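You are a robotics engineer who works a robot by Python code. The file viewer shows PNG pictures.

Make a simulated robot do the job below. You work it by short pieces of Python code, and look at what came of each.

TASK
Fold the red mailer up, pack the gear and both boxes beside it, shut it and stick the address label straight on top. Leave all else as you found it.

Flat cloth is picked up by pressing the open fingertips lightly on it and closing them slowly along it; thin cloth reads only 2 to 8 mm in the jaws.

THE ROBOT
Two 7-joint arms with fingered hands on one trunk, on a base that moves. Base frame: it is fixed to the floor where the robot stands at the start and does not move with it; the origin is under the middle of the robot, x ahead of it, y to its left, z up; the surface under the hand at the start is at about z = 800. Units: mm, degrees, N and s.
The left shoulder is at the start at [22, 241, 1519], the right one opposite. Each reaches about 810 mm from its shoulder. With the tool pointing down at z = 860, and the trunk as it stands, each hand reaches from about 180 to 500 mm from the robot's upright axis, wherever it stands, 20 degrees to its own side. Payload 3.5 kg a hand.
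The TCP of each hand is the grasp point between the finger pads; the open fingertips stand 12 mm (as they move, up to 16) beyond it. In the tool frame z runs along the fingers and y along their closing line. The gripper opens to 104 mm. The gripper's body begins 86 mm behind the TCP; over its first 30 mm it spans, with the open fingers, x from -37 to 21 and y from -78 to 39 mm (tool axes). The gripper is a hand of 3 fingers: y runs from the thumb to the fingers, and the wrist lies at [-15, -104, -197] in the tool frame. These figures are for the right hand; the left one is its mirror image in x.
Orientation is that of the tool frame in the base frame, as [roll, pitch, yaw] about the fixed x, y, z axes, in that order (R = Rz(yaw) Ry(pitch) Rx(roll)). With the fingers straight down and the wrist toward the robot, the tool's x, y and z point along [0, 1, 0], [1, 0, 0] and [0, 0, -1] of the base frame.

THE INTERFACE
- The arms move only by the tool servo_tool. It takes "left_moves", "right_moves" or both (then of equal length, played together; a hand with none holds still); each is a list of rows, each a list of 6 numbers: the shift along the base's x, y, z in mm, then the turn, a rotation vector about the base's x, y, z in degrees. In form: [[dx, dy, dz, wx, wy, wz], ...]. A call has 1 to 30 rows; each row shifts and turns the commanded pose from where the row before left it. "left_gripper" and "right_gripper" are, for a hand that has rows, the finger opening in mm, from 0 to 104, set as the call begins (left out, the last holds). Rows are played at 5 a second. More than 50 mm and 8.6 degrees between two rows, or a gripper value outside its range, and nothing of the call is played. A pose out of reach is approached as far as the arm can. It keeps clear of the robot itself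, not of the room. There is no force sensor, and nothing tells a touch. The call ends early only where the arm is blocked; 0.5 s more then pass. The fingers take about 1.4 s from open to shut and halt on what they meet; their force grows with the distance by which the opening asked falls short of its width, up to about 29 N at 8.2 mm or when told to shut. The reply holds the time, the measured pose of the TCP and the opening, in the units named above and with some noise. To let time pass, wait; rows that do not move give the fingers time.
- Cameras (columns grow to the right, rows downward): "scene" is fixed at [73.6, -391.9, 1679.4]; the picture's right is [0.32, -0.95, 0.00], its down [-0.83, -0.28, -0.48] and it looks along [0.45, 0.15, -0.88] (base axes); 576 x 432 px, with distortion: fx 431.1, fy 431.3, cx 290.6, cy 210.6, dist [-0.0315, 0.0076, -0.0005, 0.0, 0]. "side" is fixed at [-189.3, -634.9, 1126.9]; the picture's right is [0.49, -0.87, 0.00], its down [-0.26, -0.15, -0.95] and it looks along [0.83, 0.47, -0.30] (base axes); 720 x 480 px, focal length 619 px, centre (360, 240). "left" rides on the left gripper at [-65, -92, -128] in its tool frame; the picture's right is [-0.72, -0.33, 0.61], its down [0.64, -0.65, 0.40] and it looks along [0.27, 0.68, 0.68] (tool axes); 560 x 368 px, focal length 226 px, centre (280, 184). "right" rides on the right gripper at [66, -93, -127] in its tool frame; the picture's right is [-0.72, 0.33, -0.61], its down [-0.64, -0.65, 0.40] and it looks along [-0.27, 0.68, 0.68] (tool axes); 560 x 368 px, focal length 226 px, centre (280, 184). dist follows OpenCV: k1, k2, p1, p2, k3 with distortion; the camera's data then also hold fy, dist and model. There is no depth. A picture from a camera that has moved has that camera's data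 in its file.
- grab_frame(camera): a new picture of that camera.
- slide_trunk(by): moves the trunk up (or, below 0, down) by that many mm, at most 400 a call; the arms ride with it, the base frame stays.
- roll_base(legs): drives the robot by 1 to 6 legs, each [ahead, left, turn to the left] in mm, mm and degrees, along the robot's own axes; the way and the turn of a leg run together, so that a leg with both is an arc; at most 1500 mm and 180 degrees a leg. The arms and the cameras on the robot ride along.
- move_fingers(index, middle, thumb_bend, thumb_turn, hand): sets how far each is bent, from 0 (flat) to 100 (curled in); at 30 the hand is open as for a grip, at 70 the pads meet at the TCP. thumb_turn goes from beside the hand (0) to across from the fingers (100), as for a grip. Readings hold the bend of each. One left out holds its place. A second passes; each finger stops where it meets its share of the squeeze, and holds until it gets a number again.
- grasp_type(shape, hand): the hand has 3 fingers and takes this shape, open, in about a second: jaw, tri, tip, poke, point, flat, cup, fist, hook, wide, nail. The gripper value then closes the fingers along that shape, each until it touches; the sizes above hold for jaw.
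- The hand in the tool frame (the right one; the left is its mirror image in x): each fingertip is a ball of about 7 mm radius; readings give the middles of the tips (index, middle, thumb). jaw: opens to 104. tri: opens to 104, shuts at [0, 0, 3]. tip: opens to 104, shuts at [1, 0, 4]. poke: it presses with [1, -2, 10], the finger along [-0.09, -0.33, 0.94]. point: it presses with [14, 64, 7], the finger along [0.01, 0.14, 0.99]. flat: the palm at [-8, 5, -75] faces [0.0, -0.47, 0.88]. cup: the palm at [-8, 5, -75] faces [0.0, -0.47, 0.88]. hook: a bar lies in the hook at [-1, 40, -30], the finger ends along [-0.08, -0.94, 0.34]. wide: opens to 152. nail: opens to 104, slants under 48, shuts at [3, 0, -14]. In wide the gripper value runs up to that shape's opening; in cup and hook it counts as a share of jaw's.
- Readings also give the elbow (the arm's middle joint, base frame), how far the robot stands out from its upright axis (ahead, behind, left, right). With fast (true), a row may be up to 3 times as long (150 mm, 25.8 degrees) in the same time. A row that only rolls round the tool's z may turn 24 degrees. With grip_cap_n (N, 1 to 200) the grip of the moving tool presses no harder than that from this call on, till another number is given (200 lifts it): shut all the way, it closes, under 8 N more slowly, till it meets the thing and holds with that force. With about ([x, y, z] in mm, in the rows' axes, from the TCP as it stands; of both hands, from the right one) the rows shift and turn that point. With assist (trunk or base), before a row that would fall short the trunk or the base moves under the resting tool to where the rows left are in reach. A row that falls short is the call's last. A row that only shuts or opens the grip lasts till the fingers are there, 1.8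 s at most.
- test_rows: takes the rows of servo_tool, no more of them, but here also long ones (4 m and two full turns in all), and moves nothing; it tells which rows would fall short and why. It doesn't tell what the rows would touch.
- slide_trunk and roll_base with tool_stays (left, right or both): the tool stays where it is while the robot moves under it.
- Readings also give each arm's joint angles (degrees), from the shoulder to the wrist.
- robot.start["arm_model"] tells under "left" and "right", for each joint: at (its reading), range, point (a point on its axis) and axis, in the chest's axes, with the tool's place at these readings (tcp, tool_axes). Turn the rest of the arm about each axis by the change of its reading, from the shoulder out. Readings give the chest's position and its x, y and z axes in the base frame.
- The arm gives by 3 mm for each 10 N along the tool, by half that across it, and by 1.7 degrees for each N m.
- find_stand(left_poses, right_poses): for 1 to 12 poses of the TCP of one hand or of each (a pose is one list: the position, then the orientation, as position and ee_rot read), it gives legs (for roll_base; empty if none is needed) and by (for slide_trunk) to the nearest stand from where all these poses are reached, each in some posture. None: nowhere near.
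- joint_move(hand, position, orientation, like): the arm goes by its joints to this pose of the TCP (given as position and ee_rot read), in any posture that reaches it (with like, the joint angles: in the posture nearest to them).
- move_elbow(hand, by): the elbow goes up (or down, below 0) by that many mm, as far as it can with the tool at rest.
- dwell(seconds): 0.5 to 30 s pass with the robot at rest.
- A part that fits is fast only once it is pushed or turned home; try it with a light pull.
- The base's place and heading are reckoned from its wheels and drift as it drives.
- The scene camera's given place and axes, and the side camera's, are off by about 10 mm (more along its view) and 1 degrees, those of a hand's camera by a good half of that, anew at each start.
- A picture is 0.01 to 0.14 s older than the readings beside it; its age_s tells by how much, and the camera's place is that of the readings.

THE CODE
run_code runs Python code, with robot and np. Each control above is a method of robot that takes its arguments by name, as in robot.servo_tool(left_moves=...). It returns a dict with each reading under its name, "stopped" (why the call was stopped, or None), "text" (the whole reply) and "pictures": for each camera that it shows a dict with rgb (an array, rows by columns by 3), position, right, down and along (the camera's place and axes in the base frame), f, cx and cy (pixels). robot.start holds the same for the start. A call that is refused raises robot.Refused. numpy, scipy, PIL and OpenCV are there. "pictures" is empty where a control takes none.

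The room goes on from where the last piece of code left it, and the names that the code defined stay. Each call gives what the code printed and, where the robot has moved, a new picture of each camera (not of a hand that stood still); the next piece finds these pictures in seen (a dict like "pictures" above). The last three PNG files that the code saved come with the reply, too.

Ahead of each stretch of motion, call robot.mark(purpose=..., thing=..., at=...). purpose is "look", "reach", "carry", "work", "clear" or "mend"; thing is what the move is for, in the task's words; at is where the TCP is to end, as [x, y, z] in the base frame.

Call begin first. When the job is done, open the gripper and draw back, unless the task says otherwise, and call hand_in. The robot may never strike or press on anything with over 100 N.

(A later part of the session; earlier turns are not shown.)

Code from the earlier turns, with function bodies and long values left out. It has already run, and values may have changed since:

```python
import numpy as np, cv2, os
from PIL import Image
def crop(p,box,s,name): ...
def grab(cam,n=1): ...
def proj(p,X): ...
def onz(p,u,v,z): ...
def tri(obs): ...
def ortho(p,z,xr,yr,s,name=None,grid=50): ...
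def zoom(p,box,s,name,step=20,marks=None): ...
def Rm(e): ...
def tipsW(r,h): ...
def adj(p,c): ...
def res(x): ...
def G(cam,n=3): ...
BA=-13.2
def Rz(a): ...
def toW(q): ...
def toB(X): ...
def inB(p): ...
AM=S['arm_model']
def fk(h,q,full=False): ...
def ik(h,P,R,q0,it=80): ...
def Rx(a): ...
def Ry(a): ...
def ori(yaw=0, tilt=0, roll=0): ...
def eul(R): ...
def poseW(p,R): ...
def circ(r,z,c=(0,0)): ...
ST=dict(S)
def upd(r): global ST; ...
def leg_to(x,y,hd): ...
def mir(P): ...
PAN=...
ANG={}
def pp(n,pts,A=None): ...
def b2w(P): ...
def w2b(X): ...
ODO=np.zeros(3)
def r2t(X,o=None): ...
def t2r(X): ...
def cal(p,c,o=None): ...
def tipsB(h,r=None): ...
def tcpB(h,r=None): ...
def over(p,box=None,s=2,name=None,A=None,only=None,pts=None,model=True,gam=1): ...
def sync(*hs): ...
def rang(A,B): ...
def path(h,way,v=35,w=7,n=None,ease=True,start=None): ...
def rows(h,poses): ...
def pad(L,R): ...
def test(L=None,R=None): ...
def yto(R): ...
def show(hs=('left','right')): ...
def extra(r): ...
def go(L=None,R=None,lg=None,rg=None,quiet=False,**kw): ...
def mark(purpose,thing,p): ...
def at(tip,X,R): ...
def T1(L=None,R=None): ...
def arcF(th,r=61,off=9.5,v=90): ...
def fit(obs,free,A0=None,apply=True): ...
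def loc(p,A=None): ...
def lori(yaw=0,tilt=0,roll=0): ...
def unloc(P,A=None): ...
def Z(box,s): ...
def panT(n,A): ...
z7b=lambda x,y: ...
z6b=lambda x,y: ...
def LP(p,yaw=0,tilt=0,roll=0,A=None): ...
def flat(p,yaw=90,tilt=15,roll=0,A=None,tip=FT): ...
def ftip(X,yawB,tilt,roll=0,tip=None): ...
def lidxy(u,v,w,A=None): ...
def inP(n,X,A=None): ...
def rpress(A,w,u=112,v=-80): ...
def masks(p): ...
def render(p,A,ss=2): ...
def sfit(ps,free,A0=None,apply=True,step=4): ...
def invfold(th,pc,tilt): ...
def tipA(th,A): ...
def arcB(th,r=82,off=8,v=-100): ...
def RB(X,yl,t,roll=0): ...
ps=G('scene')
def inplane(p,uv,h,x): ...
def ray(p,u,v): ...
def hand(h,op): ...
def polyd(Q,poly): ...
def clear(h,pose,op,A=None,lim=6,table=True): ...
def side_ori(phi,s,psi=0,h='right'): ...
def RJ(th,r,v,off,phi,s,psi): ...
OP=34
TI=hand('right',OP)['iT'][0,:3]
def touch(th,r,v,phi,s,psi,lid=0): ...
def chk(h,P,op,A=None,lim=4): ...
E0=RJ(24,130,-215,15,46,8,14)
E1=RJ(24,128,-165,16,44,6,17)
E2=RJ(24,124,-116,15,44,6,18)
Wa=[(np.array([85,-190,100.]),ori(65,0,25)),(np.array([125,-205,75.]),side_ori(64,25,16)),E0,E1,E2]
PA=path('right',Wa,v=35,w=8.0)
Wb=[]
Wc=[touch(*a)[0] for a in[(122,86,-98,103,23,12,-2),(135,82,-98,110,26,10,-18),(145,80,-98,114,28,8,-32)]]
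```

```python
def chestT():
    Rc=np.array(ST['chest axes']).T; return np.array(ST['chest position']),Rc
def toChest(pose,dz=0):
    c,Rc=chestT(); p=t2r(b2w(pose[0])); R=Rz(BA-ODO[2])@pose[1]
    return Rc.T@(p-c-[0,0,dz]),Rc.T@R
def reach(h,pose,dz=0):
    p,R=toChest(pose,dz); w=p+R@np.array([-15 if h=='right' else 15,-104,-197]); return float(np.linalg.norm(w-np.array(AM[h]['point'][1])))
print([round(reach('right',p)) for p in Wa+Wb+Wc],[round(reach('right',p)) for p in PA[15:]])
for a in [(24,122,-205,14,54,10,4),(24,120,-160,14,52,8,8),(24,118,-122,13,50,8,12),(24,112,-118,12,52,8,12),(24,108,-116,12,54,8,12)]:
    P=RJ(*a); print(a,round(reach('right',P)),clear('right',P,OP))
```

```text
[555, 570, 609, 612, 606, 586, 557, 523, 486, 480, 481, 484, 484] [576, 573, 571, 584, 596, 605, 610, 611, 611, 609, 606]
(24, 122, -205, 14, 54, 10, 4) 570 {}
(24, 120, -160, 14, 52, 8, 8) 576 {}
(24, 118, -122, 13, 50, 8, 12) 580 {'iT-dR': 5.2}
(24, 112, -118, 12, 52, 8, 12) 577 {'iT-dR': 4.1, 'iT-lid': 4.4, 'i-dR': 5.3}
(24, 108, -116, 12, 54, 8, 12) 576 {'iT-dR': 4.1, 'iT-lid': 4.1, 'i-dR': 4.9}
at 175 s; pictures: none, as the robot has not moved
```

```python
E0=RJ(24,114,-195,13,56,11,3); E1=RJ(24,111,-155,13,55,9,7); E2=RJ(24,108,-116,12,54,8,11)
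Wa=[(np.array([78,-185,95.]),ori(62,0,26)),(np.array([108,-185,66.]),side_ori(68,26,10)),E0,E1,E2]
PA=path('right',Wa,v=30,w=8.0); print(len(PA),T1(R=PA),[round(reach('right',p)) for p in PA]); chk('right',PA[:6],90); chk('right',PA[6:],OP)
Wb=[]
for a in [(31,107,-111,54,8,12),(43,103,-105,56,8,15),(60,99,-101,64,10,16),(90,94,-99,84,16,14),(110,90,-98,96,20,13)]:
    P,c,off=touch(*a); Wb.append(P); print(a,round(off,1),round(reach('right',P)),c)
print(T1(R=Wa+Wb+Wc))
```

```text
25 every row is in reach [520, 523, 527, 532, 536, 540, 544, 547, 550, 553, 555, 555, 555, 553, 551, 548, 544, 542, 550, 556, 559, 563, 567, 570, 573]
(31, 107, -111, 54, 8, 12) 8.4 561 {'iT-lid': -0.0, 'iT-dR': 1.2, 'i-dR': 2.0, 'i-lid': 2.1, 'palm-dR': 4.5}
(43, 103, -105, 56, 8, 15) 8.4 548 {'iT-lid': 0.0, 'palm-dR': 1.6, 'i-lid': 2.7, 'i-dR': 3.7, 'mT-lid': 4.3, 'iT-dR': 5.2, 'mT-dR': 5.7}
(60, 99, -101, 64, 10, 16) 8.4 523 {'iT-lid': -0.0, 'mT-lid': 2.0, 'i-lid': 3.2, 'mT-B': 4.6, 'palm-dR': 4.7, 'm-lid': 5.2, 'm-dR': 5.9}
(90, 94, -99, 84, 16, 14) 9.0 486 {'mT-lid': 0.0, 'mT-B': 0.5, 'iT-lid': 0.6, 'm-lid': 3.8, 'i-lid': 4.3, 'm-B': 4.5, 'm-dR': 5.2}
(110, 90, -98, 96, 20, 13) 11.0 480 {'mT-B': 0.0, 'mT-lid': 0.1, 'iT-lid': 2.6, 'm-B': 4.2, 'm-lid': 4.2}
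every row is in reach
at 175 s; pictures: scene, side
```

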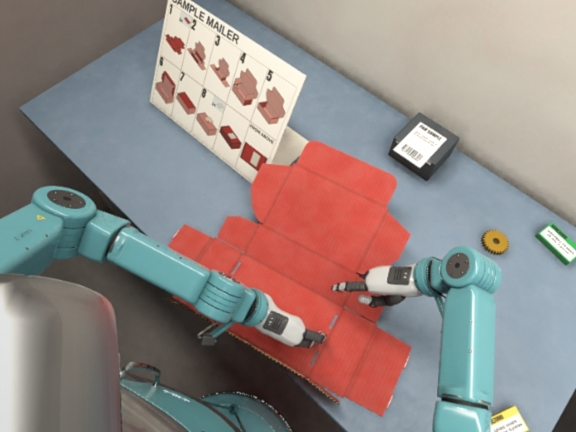

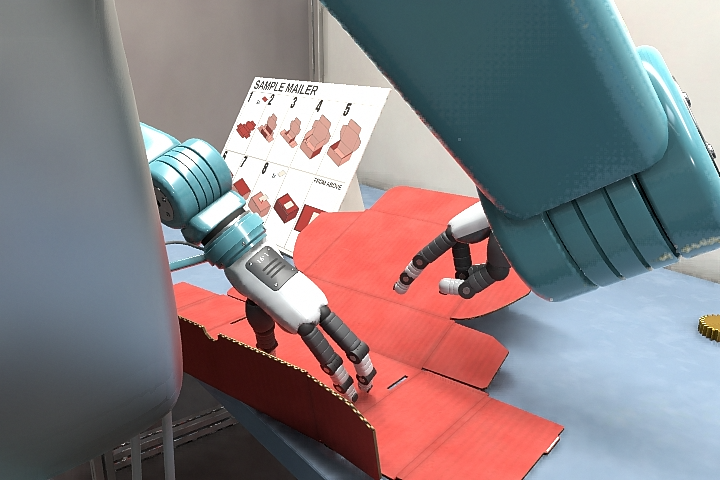

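```python
E0=RJ(24,114,-195,16,56,11,3); E1=RJ(24,111,-155,16,55,9,7); E2=RJ(24,108,-116,14,54,8,11)
Wa=[(np.array([78,-185,95.]),ori(62,0,26)),(np.array([108,-185,66.]),side_ori(68,26,10)),E0,E1,E2]
PA=path('right',Wa,v=28,w=8.0); chk('right',PA[6:],OP,lim=6); t=T1(R=PA); print(len(PA),t)
if 'every row' in t:
    mark('mend','red mailer: take the lid edge again after it slipped off',E2[0])
    upd(robot.grasp_type(shape='jaw',hand='right'))
    go(R=PA,rg=OP); show(['left'])
    ps=G('scene',1); pd=G('side',1); pr=G('right',1)
    over(ps,(150,120,500,420),3,'a.png'); over(pd,None,1.6,'b.png'); over(pr,None,1.7,'c.png')
    print(clear('right',tcpB('right'),OP,lim=10))
```

```text
25 every row is in reach
right tcp [106.43 -70.15  43.9 ] ytr [  8.39 -35.72  80.06] err [ 0.02 -1.51  2.07] 0.35 open 31.5 q [38.4, 3.6, -1.9, 33.1, 73.3, -65.0, 11.9]
   tips [[127.9, -61.8, 34.2], [118.2, -66.7, 20.4], [86.0, -70.1, 56.8]] tool [[6.1, 23.9, 4.1], [-11.5, 23.6, 3.7], [-0.8, -23.9, 3.2]] [56.0, 57.0, 58.0, 100.0]
chest [-400.48   -8.78  485.7 ] pitch 4.0 t 181.7
left tcp [-71.09  -8.25  12.7 ] ytr [-84.98   1.32  20.01] err [ 2.48 -4.7   8.7 ] 2.32 open 101.3 q [47.6, 29.3, -92.9, 104.6, 21.6, -38.9, 2.0]
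   tips [[-71.0, -60.3, 7.9], [-54.5, -65.5, 13.7], [-76.5, 51.4, 9.7]] tool [[-6.2, 51.7, 4.1], [10.7, 58.5, 4.3], [-0.7, -59.9, 1.5]] [35.0, 30.0, 30.0, 97.0]
chest [-400.48   -8.78  485.7 ] pitch 4.0 t 181.7
{'iT-dR': 4.2, 'iT-lid': 4.4, 'i-dR': 5.0, 'i-lid': 8.0, 'm-table': 9.8}
at 182 s; pictures: scene, right, side, a.png, b.png, c.png
```

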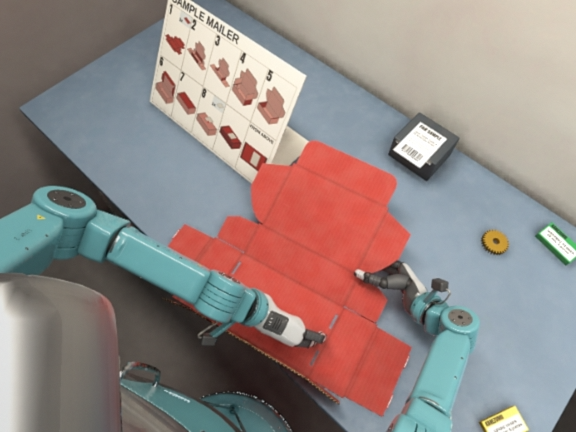

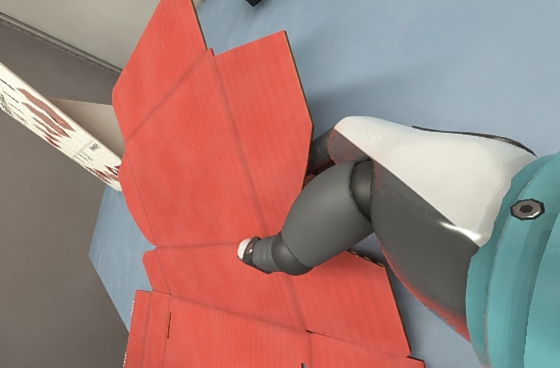

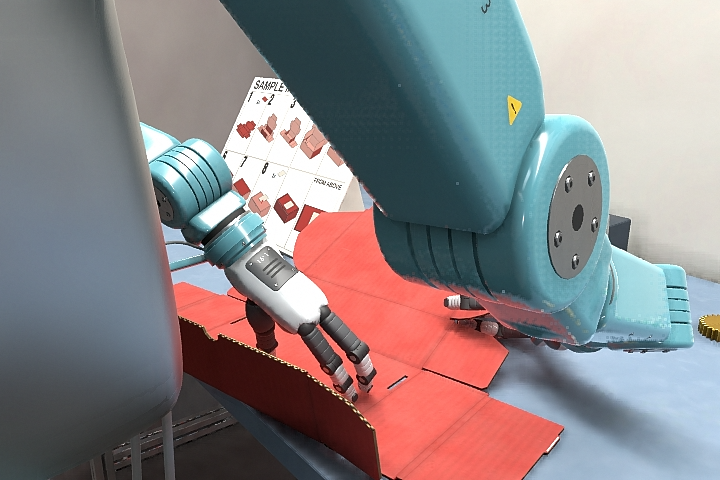

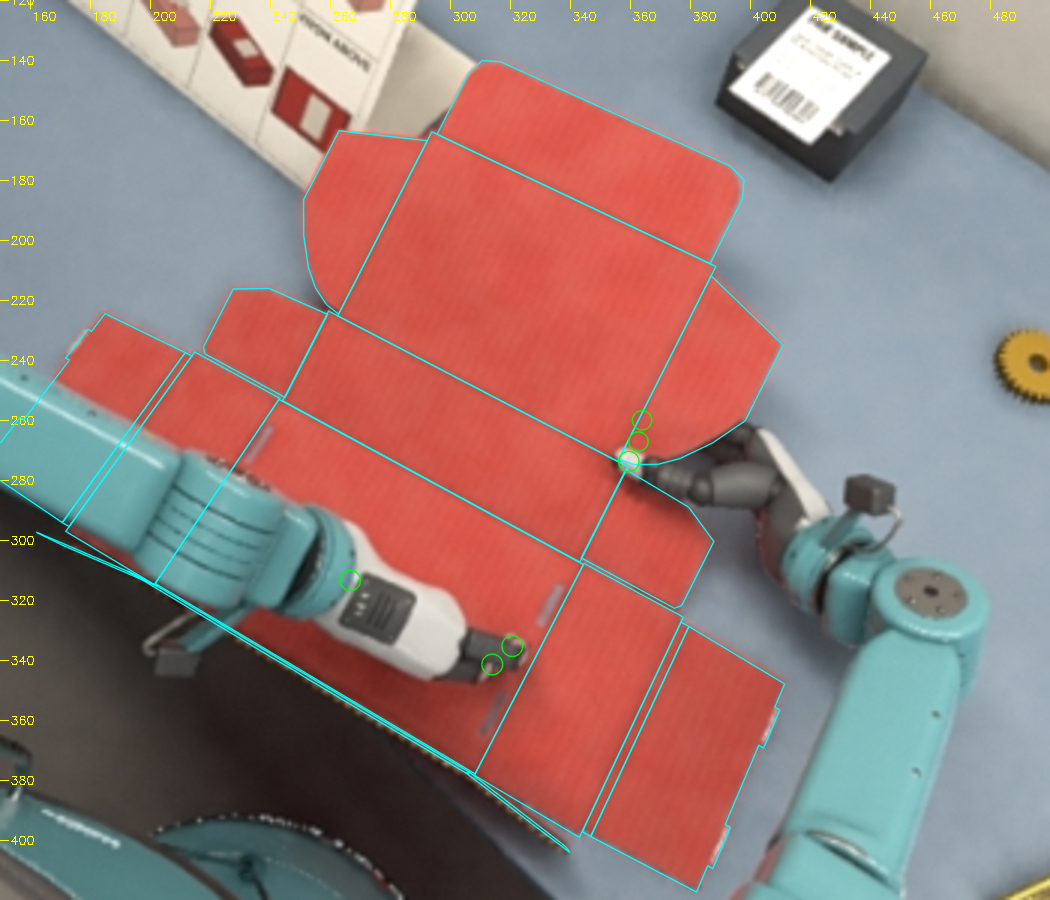

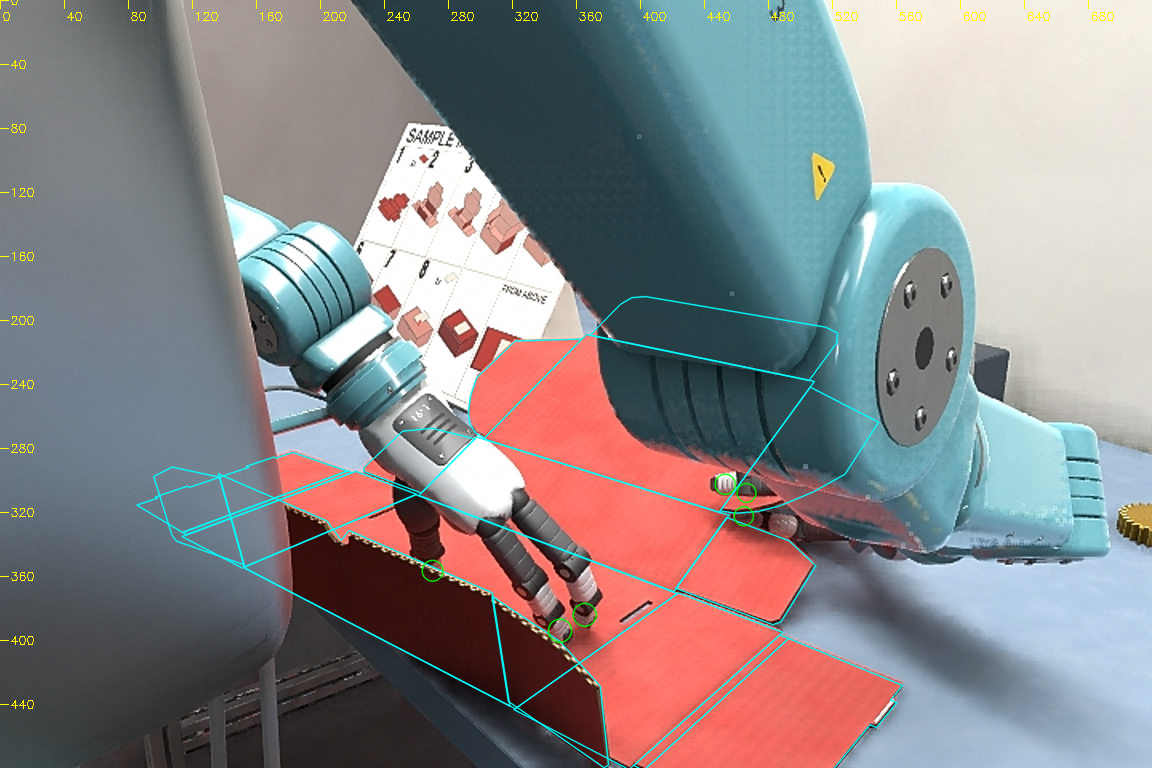

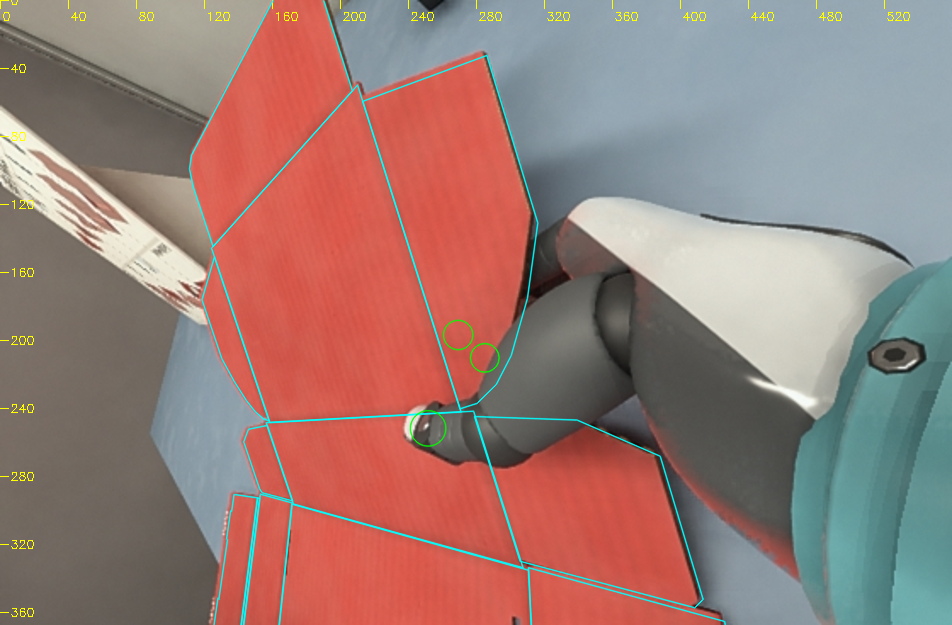

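```python
def hh(poseL,opL,poseR,opR):
    a=hand('left',opL); b=hand('right',opR); out={}
    for k,s in a.items():
        X=poseL[0]+s[:,:3]@poseL[1].T
        for m,t_ in b.items():
            Y=poseR[0]+t_[:,:3]@poseR[1].T
            out[k+'/'+m]=(np.linalg.norm(X[:,None]-Y,axis=-1)-s[:,3:]-t_[:,3]).min()
    k=min(out,key=out.get); return k,round(float(out[k]),1)
Wb=[touch(*a)[0] for a in [(31,107,-111,54,8,12),(43,103,-105,56,8,15),(60,98,-100,64,10,16),(90,92,-98,84,16,14),(110,84,-97,96,20,13)]]
PB=path('right',Wb,v=15,w=5); t=T1(R=PB); print(len(PB),t,[hh(tcpB('left'),104,p,OP) for p in PB[-3:]])
A=dict(ANG); A['B']=110; print(clear('left',tcpB('left'),104,A,lim=40))
if 'every row' in t:
    mark('work','red mailer: fold the back wall up',PB[-1][0])
    go(R=PB); show(['left'])
    ANG['B']=110
    ps=G('scene',1); pd=G('side',1); pr=G('right',1); pl=G('left',1)
    sfit([ps,pd,pr],['du','dv','yaw','B','lid'])
    over(ps,(150,120,500,420),3,'a.png'); over(pd,None,1.6,'b.png'); Image.fromarray(np.vstack([over(pl,None,1.7),over(pr,None,1.7)])).save('c.png')
    print(clear('right',tcpB('right'),OP,lim=10))
```

```text
14 every row is in reach [('m/tT', 32.6), ('m/tT', 23.9), ('m/tT', 16.6)]
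{'iT-base': 0.1, 'tT-base': 0.4, 'iT-table': 2.7, 'tT-table': 3.0, 't-base': 5.7, 'mT-base': 5.9, 'i-base': 6.5, 't-table': 8.3, 'mT-table': 8.5, 'i-table': 9.1, 'iT-oR': 9.6, 'i-oR': 11.5, 'm-base': 12.3, 'mT-oR': 13.4, 'm-table': 14.9, 'm-oR': 16.5, 'wrist-tuck': 21.5, 'wrist-lid': 22.0, 'cam-F': 24.4, 'palm-F': 31.4, 'i-F': 33.4, 't-F': 35.5}
right tcp [-15.93 -60.84  78.8 ] ytr [18.11  6.29 70.03] err [0.2  1.06 1.76] 0.82 open 32.3 q [7.8, 11.7, -9.5, 79.3, 93.7, -59.7, -20.7]
   tips [[3.7, -47.9, 85.7], [8.9, -53.7, 68.7], [-40.8, -66.0, 75.1]] tool [[6.2, 23.3, 4.3], [-12.4, 24.6, 3.5], [0.1, -25.5, 3.0]] [58.0, 57.0, 58.0, 100.0]
chest [-400.48   -8.78  485.3 ] pitch 4.0 t 185.0
left tcp [-71.16  -7.96  12.6 ] ytr [-84.98   1.32  20.01] err [ 2.41 -4.41  8.6 ] 2.32 open 101.4 q [47.6, 29.3, -92.8, 104.8, 21.6, -39.0, 2.1]
   tips [[-70.3, -60.4, 7.9], [-54.6, -65.2, 13.6], [-76.5, 51.6, 9.6]] tool [[-5.5, 52.2, 4.3], [10.7, 58.5, 4.3], [-0.7, -59.9, 1.5]] [35.0, 30.0, 30.0, 97.0]
chest [-400.48   -8.78  485.3 ] pitch 4.0 t 185.0
{'du': 44.0, 'dv': 16.2, 'yaw': -41.2, 'B': 115.2, 'lid': 2.6} cost 90587 -> 55387
{'t-dR': -11.2, 'm-lid': -8.4, 'i-lid': -6.3, 'm-B': 1.6}
at 185 s; pictures: scene, right, side, a.png, b.png, c.png
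```

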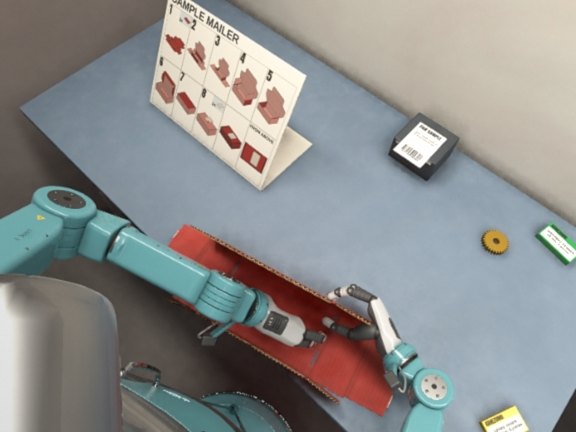

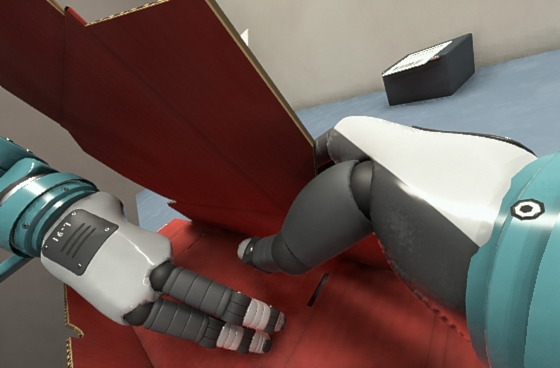

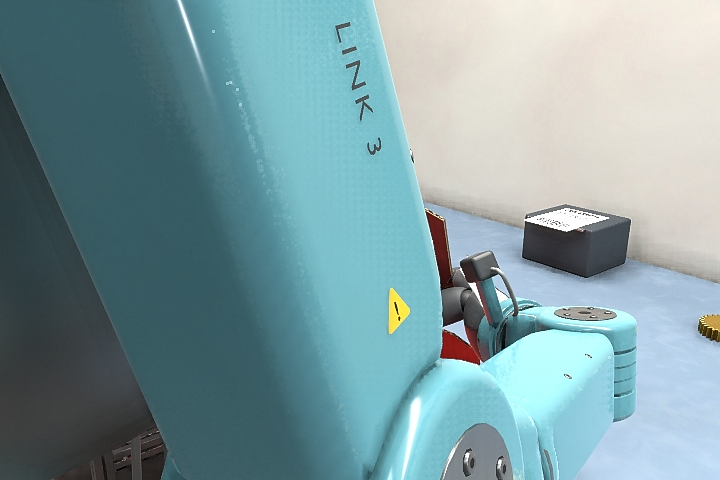

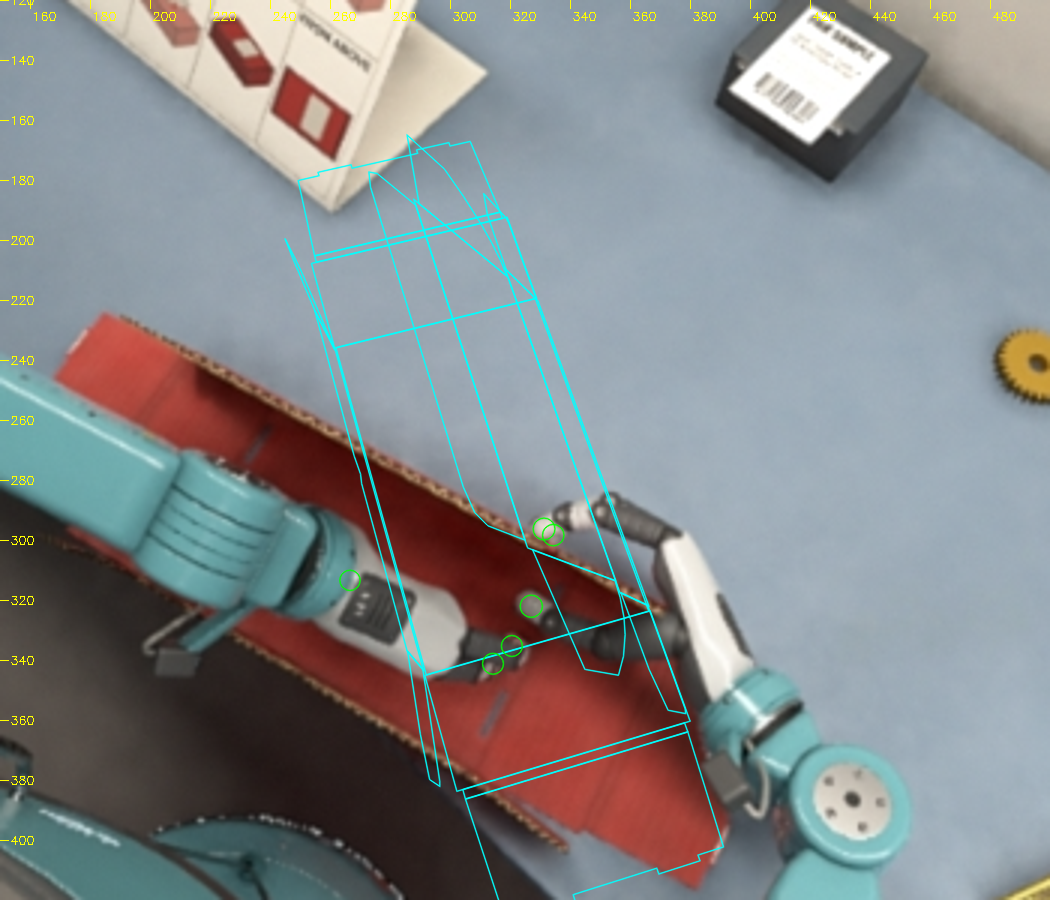

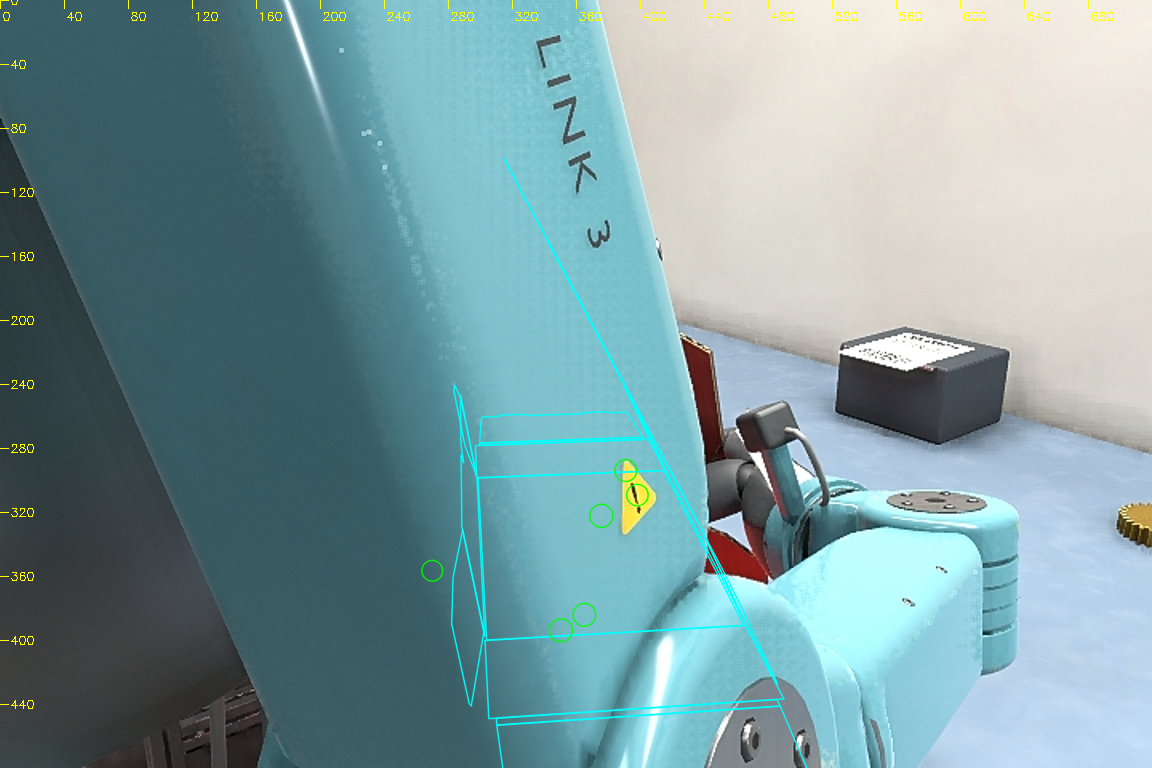

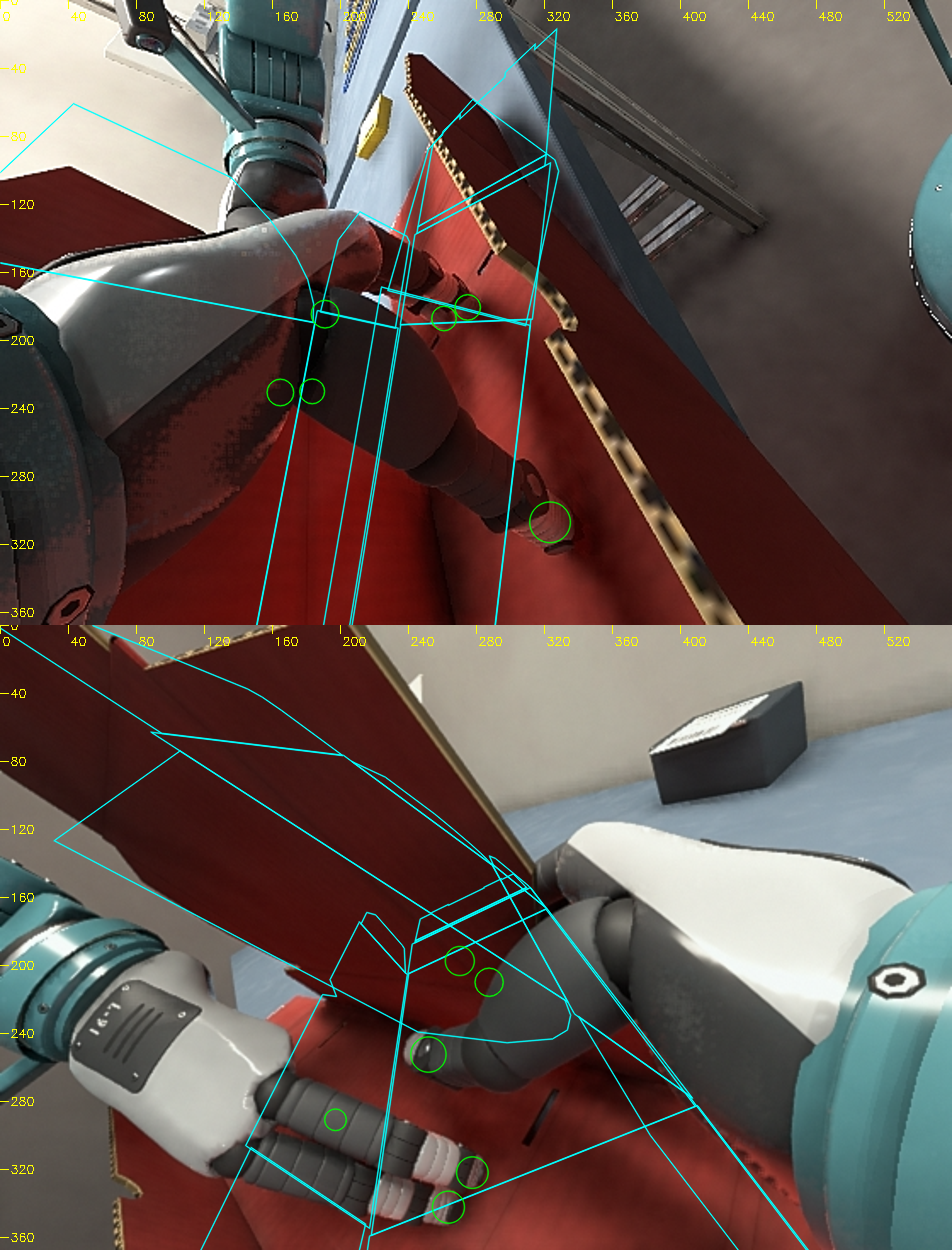

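```python
def masks(p):
    x=p['rgb'].astype(float); R,Gc,B=x[...,0],x[...,1],x[...,2]
    red=(R>1.6*Gc+6)&(R>1.55*B+6)&(R>35)
    bg=(B>R+7)&(B>=Gc+2)&(B>85)&((Gc-R)<1.25*(B-Gc)+5)
    return red,bg
ANG.update(du=-63.2,dv=44,yaw=3.5,B=110,lid=0)
sfit([ps,pr],['du','dv','yaw','B','lid'],step=2)
over(ps,(150,120,500,420),3,'a.png'); over(pr,None,1.7,'c.png')
print('elbows',w2b(ST['right_elbow']),w2b(ST['left_elbow']))
print(clear('right',tcpB('right'),OP,lim=8))
OP=18; TI=hand('right',OP)['iT'][0,:3]
Wc=[]
for a in[(121,76,-97,103,23,12,0),(134,70,-97,112,26,10,-17),(145,67,-97,119,28,9,-32)]:
    P,c,off=touch(*a); Wc.append(P); print(a,round(off,1),P[0].round(0),c,hh(tcpB('left'),104,P,OP),'wrist',(P[0]+P[1]@[-15,-104,-197]).round(0))
    A=dict(ANG); A['B']=a[0]; A['lid']=a[-1]; print('   left',{k:v for k,v in clear('left',tcpB('left'),104,A,lim=10).items() if 'base' not in k and 'table' not in k})
print(T1(R=Wc))
```

```text
{'du': -64.7, 'dv': 44.0, 'yaw': 3.9, 'B': 107.9, 'lid': -0.2} cost 911 -> 138
elbows [-329.28 -302.69  188.5 ] [-191.44  356.4   281.6 ]
{'mT-B': -0.6, 'mT-lid': 1.0, 'iT-lid': 1.2, 'm-B': 3.4, 'm-lid': 4.1, 'i-lid': 5.3, 'iT-B': 6.3, 'm-dR': 7.1}
(121, 76, -97, 103, 23, 12, 0) 11.9 [-19. -60.  65.] {'mT-B': 0.0, 'iT-lid': 3.5, 'iT-B': 3.5, 'm-B': 4.4, 't-dR': 5.2} ('m/t', 15.5) wrist [ -59. -276.  107.]
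   left {'wrist-tuck': -26.7, 'wrist-lid': -21.4, 'iT-oR': 9.9}
(134, 70, -97, 112, 26, 10, -17) 12.9 [-28. -61.  52.] {'mT-B': 0.0, 'iT-B': 4.5, 'm-B': 4.7, 'iT-lid': 5.4} ('m/t', 3.8) wrist [ -68. -278.   90.]
   left {'wrist-tuck': -31.6, 'wrist-lid': -24.4, 'palm-lid': 1.4, 'iT-oR': 9.9}
(145, 67, -97, 119, 28, 9, -32) 13.9 [-34. -62.  41.] {'mT-B': 0.0, 'm-B': 4.8, 'iT-B': 5.5} ('m/t', -4.0) wrist [ -70. -280.   78.]
   left {'wrist-tuck': -32.5, 'wrist-lid': -21.3, 'palm-lid': -4.8, 'iT-oR': 9.9}
every row is in reach
at 185 s; pictures: scene, side, a.png, c.png
```

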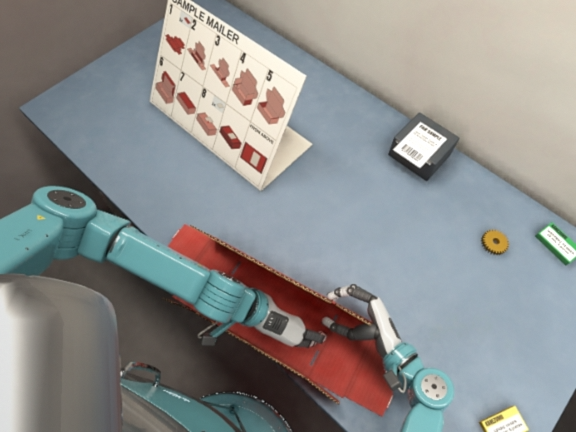

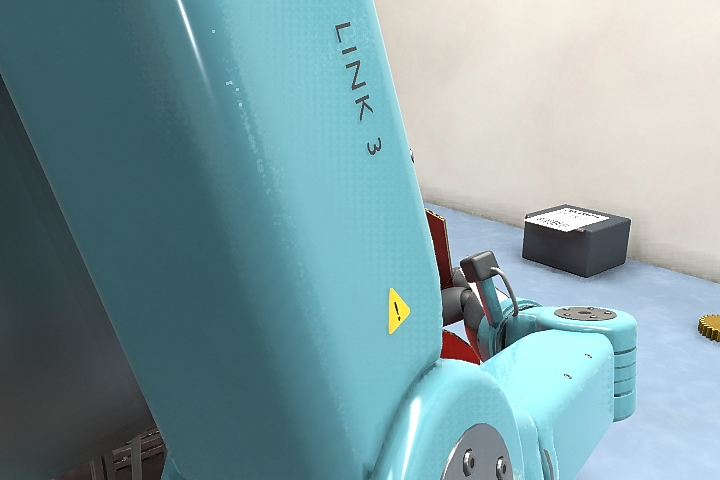

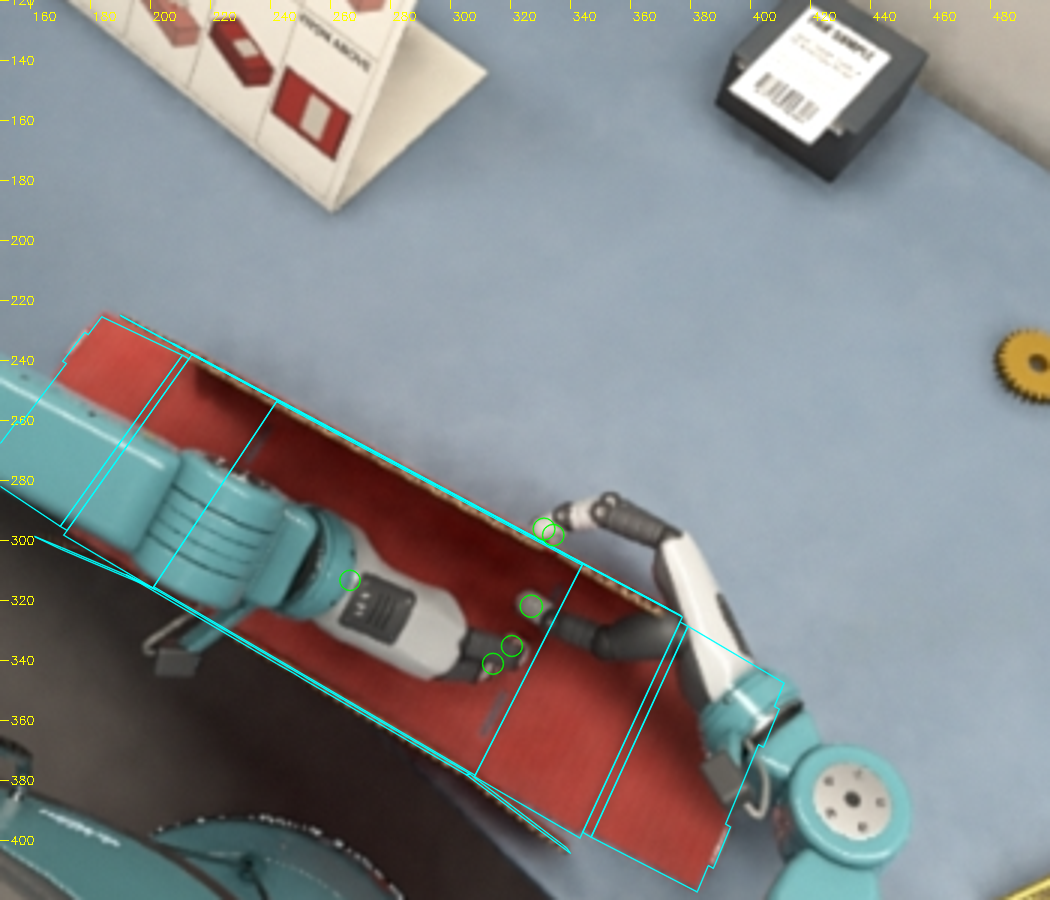

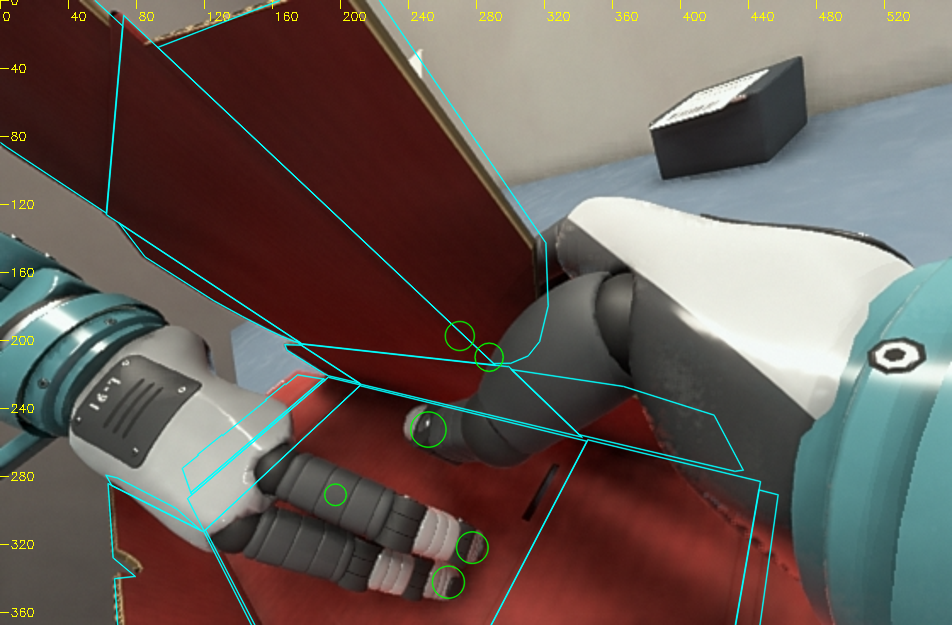

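```python
OP=15; TI=hand('right',OP)['iT'][0,:3]
Wc=[]
for a in[(113,78,-98,99,21,13,0),(122,71,-100,105,23,13,-8),(133,64,-102,113,26,13,-25),(145,60,-104,121,28,13,-44)]:
    P,c,off=touch(*a); Wc.append(P); print(a,round(off,1),P[0].round(0),c,hh(tcpB('left'),104,P,OP),'wrist',(P[0]+P[1]@[-15,-104,-197]).round(0))
PC=path('right',Wc[:3],v=7,w=4); t=T1(R=PC+[Wc[3]]); print(len(PC),t)
if 'every row' in t:
    mark('work','red mailer: crease the back wall',PC[-1][0])
    go(R=PC,rg=OP); show(['left'])
    ANG.update(B=131,lid=-22)
    ps=G('scene',1); pd=G('side',1); pr=G('right',1); pl=G('left',1)
    sfit([ps,pr],['du','dv','yaw','B','lid'],step=2)
    over(ps,(150,120,500,420),3,'a.png'); Image.fromarray(np.vstack([over(pl,None,1.7),over(pr,None,1.7)])).save('c.png')
    print(clear('right',tcpB('right'),OP,lim=10))
```

```text
(113, 78, -98, 99, 21, 13, 0) 10.9 [-10. -60.  71.] {'mT-B': 0.0, 'iT-lid': 2.5, 'iT-B': 2.9, 'm-B': 4.3} ('m/t', 27.1) wrist [ -49. -276.  112.]
(122, 71, -100, 105, 23, 13, -8) 11.6 [-16. -63.  60.] {'mT-B': 0.0, 'iT-B': 3.2, 'iT-lid': 3.9, 'm-B': 4.6} ('m/t', 19.1) wrist [ -51. -280.   99.]
(133, 64, -102, 113, 26, 13, -25) 12.1 [-21. -66.  48.] {'mT-B': -0.0, 'iT-B': 3.7, 't-eBR': 4.5, 'm-B': 4.8} ('m/t', 11.7) wrist [ -48. -284.   85.]
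(145, 60, -104, 121, 28, 13, -44) 13.2 [-26. -69.  37.] {'t-eBR': -1.9, 'mT-B': 0.0, 't-B': 4.0, 'iT-B': 4.8, 'tT-B': 5.0, 'm-B': 5.0, 'tT-eBR': 5.5} ('m/tT', 6.4) wrist [ -44. -289.   71.]
7 every row is in reach
right tcp [-19.12 -63.85  51.9 ] ytr [27.28 21.55 62.25] err [1.64 2.13 4.18] 1.01 open 16.6 q [12.6, 11.2, -10.5, 66.1, 102.6, -66.0, -49.3]
   tips [[-11.1, -53.0, 59.9], [-0.1, -56.5, 47.6], [-22.8, -66.7, 51.7]] tool [[5.4, 14.2, 3.9], [-11.1, 17.3, 3.4], [0.9, -4.3, -1.4]] [65.0, 62.0, 65.0, 100.0]
chest [-400.77   -8.85  485.7 ] pitch 4.0 t 187.0
left tcp [-71.51  -8.25  12.5 ] ytr [-84.98   1.32  20.01] err [ 2.07 -4.7   8.5 ] 2.32 open 101.0 q [47.5, 29.3, -92.9, 104.6, 21.5, -38.9, 2.1]
   tips [[-70.2, -61.0, 7.4], [-54.9, -65.5, 13.5], [-76.9, 51.4, 9.5]] tool [[-5.3, 52.5, 4.8], [10.7, 58.5, 4.3], [-0.7, -59.9, 1.5]] [35.0, 30.0, 30.0, 97.0]
chest [-400.77   -8.85  485.7 ] pitch 4.0 t 187.0
{'du': -62.2, 'dv': 41.3, 'yaw': 3.5, 'B': 125.0, 'lid': -9.9} cost 997 -> 362
{'mT-B': -4.1, 'iT-B': -2.8, 'iT-lid': 0.1, 'm-B': 0.6, 'i-B': 1.9, 'i-lid': 3.2, 'm-eBR': 9.9}
at 187 s; pictures: scene, right, side, a.png, c.png
```

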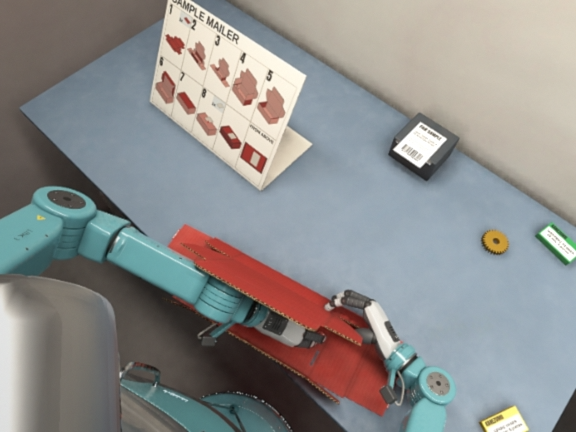

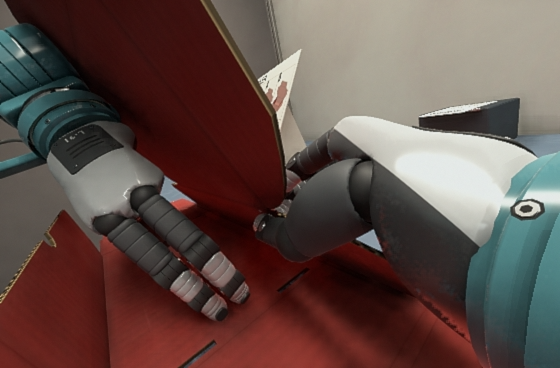

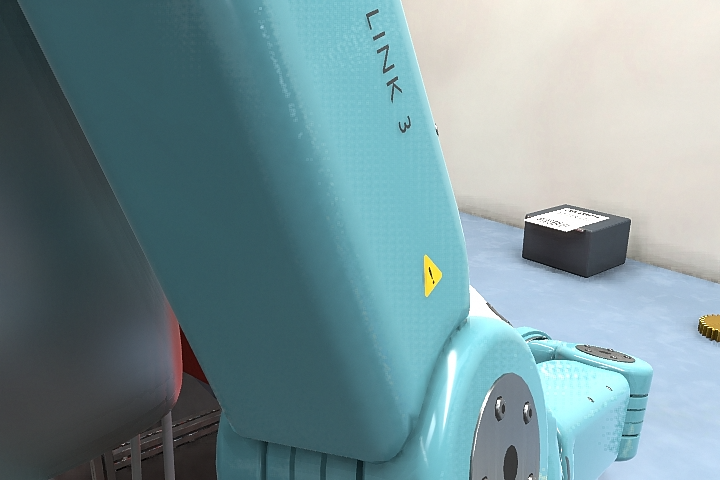

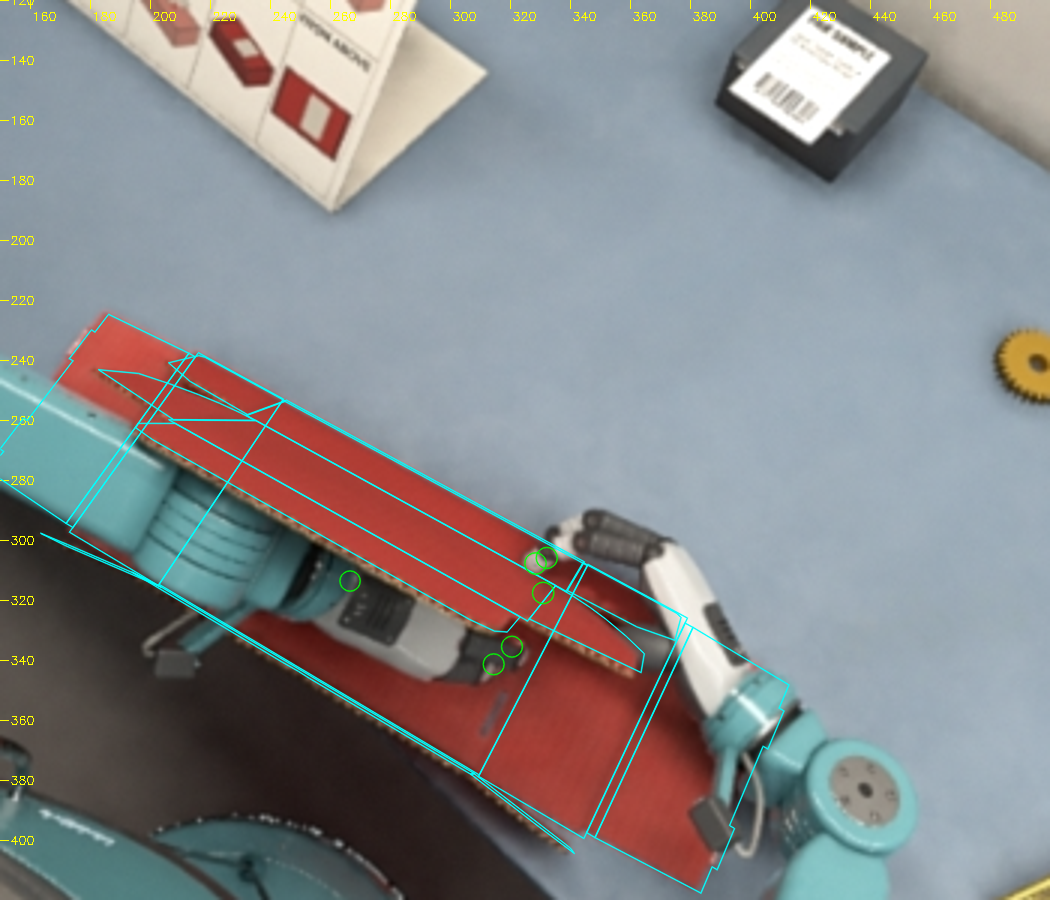

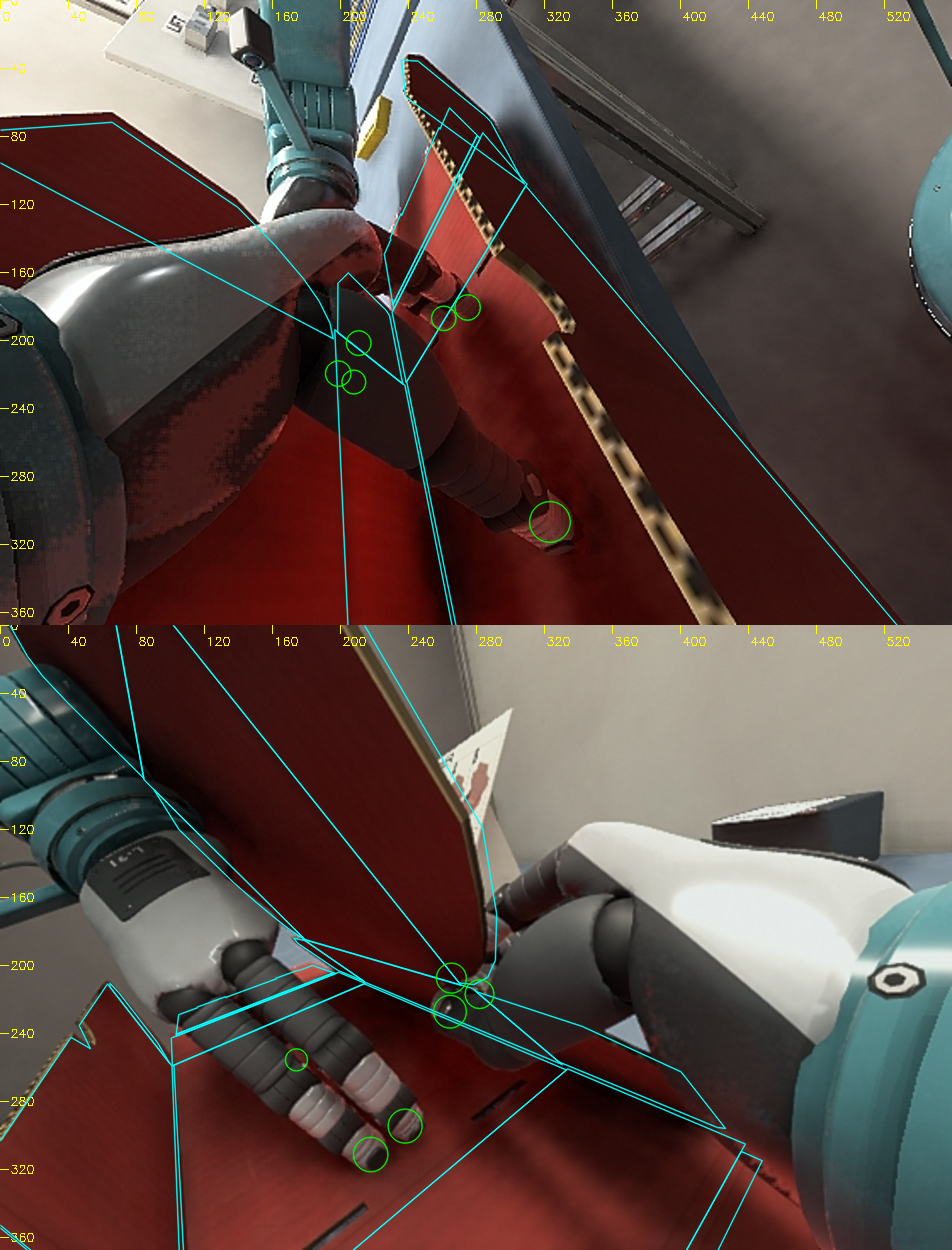

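```python
ps=G('scene',3); pr=G('right',3); pl=G('left',3)
ANG.update(du=-63.5,dv=44,yaw=3.6)
sfit([ps,pr,pl],['du','dv','yaw','B','lid','dR','eBR'],step=2)
over(ps,(150,200,420,420),4,'a.png',gam=.7); over(pr,(150,100,450,368),3.6,'b.png',gam=.5); over(pr,(150,100,450,368),3.6,'c.png',gam=.5,model=False)
```

```text
{'du': -63.5, 'dv': 39.9, 'yaw': 3.6, 'B': 124.1, 'lid': -7.2, 'dR': 1.0, 'eBR': -0.0} cost 1163 -> 826
at 187 s; pictures: a.png, b.png, c.png
```

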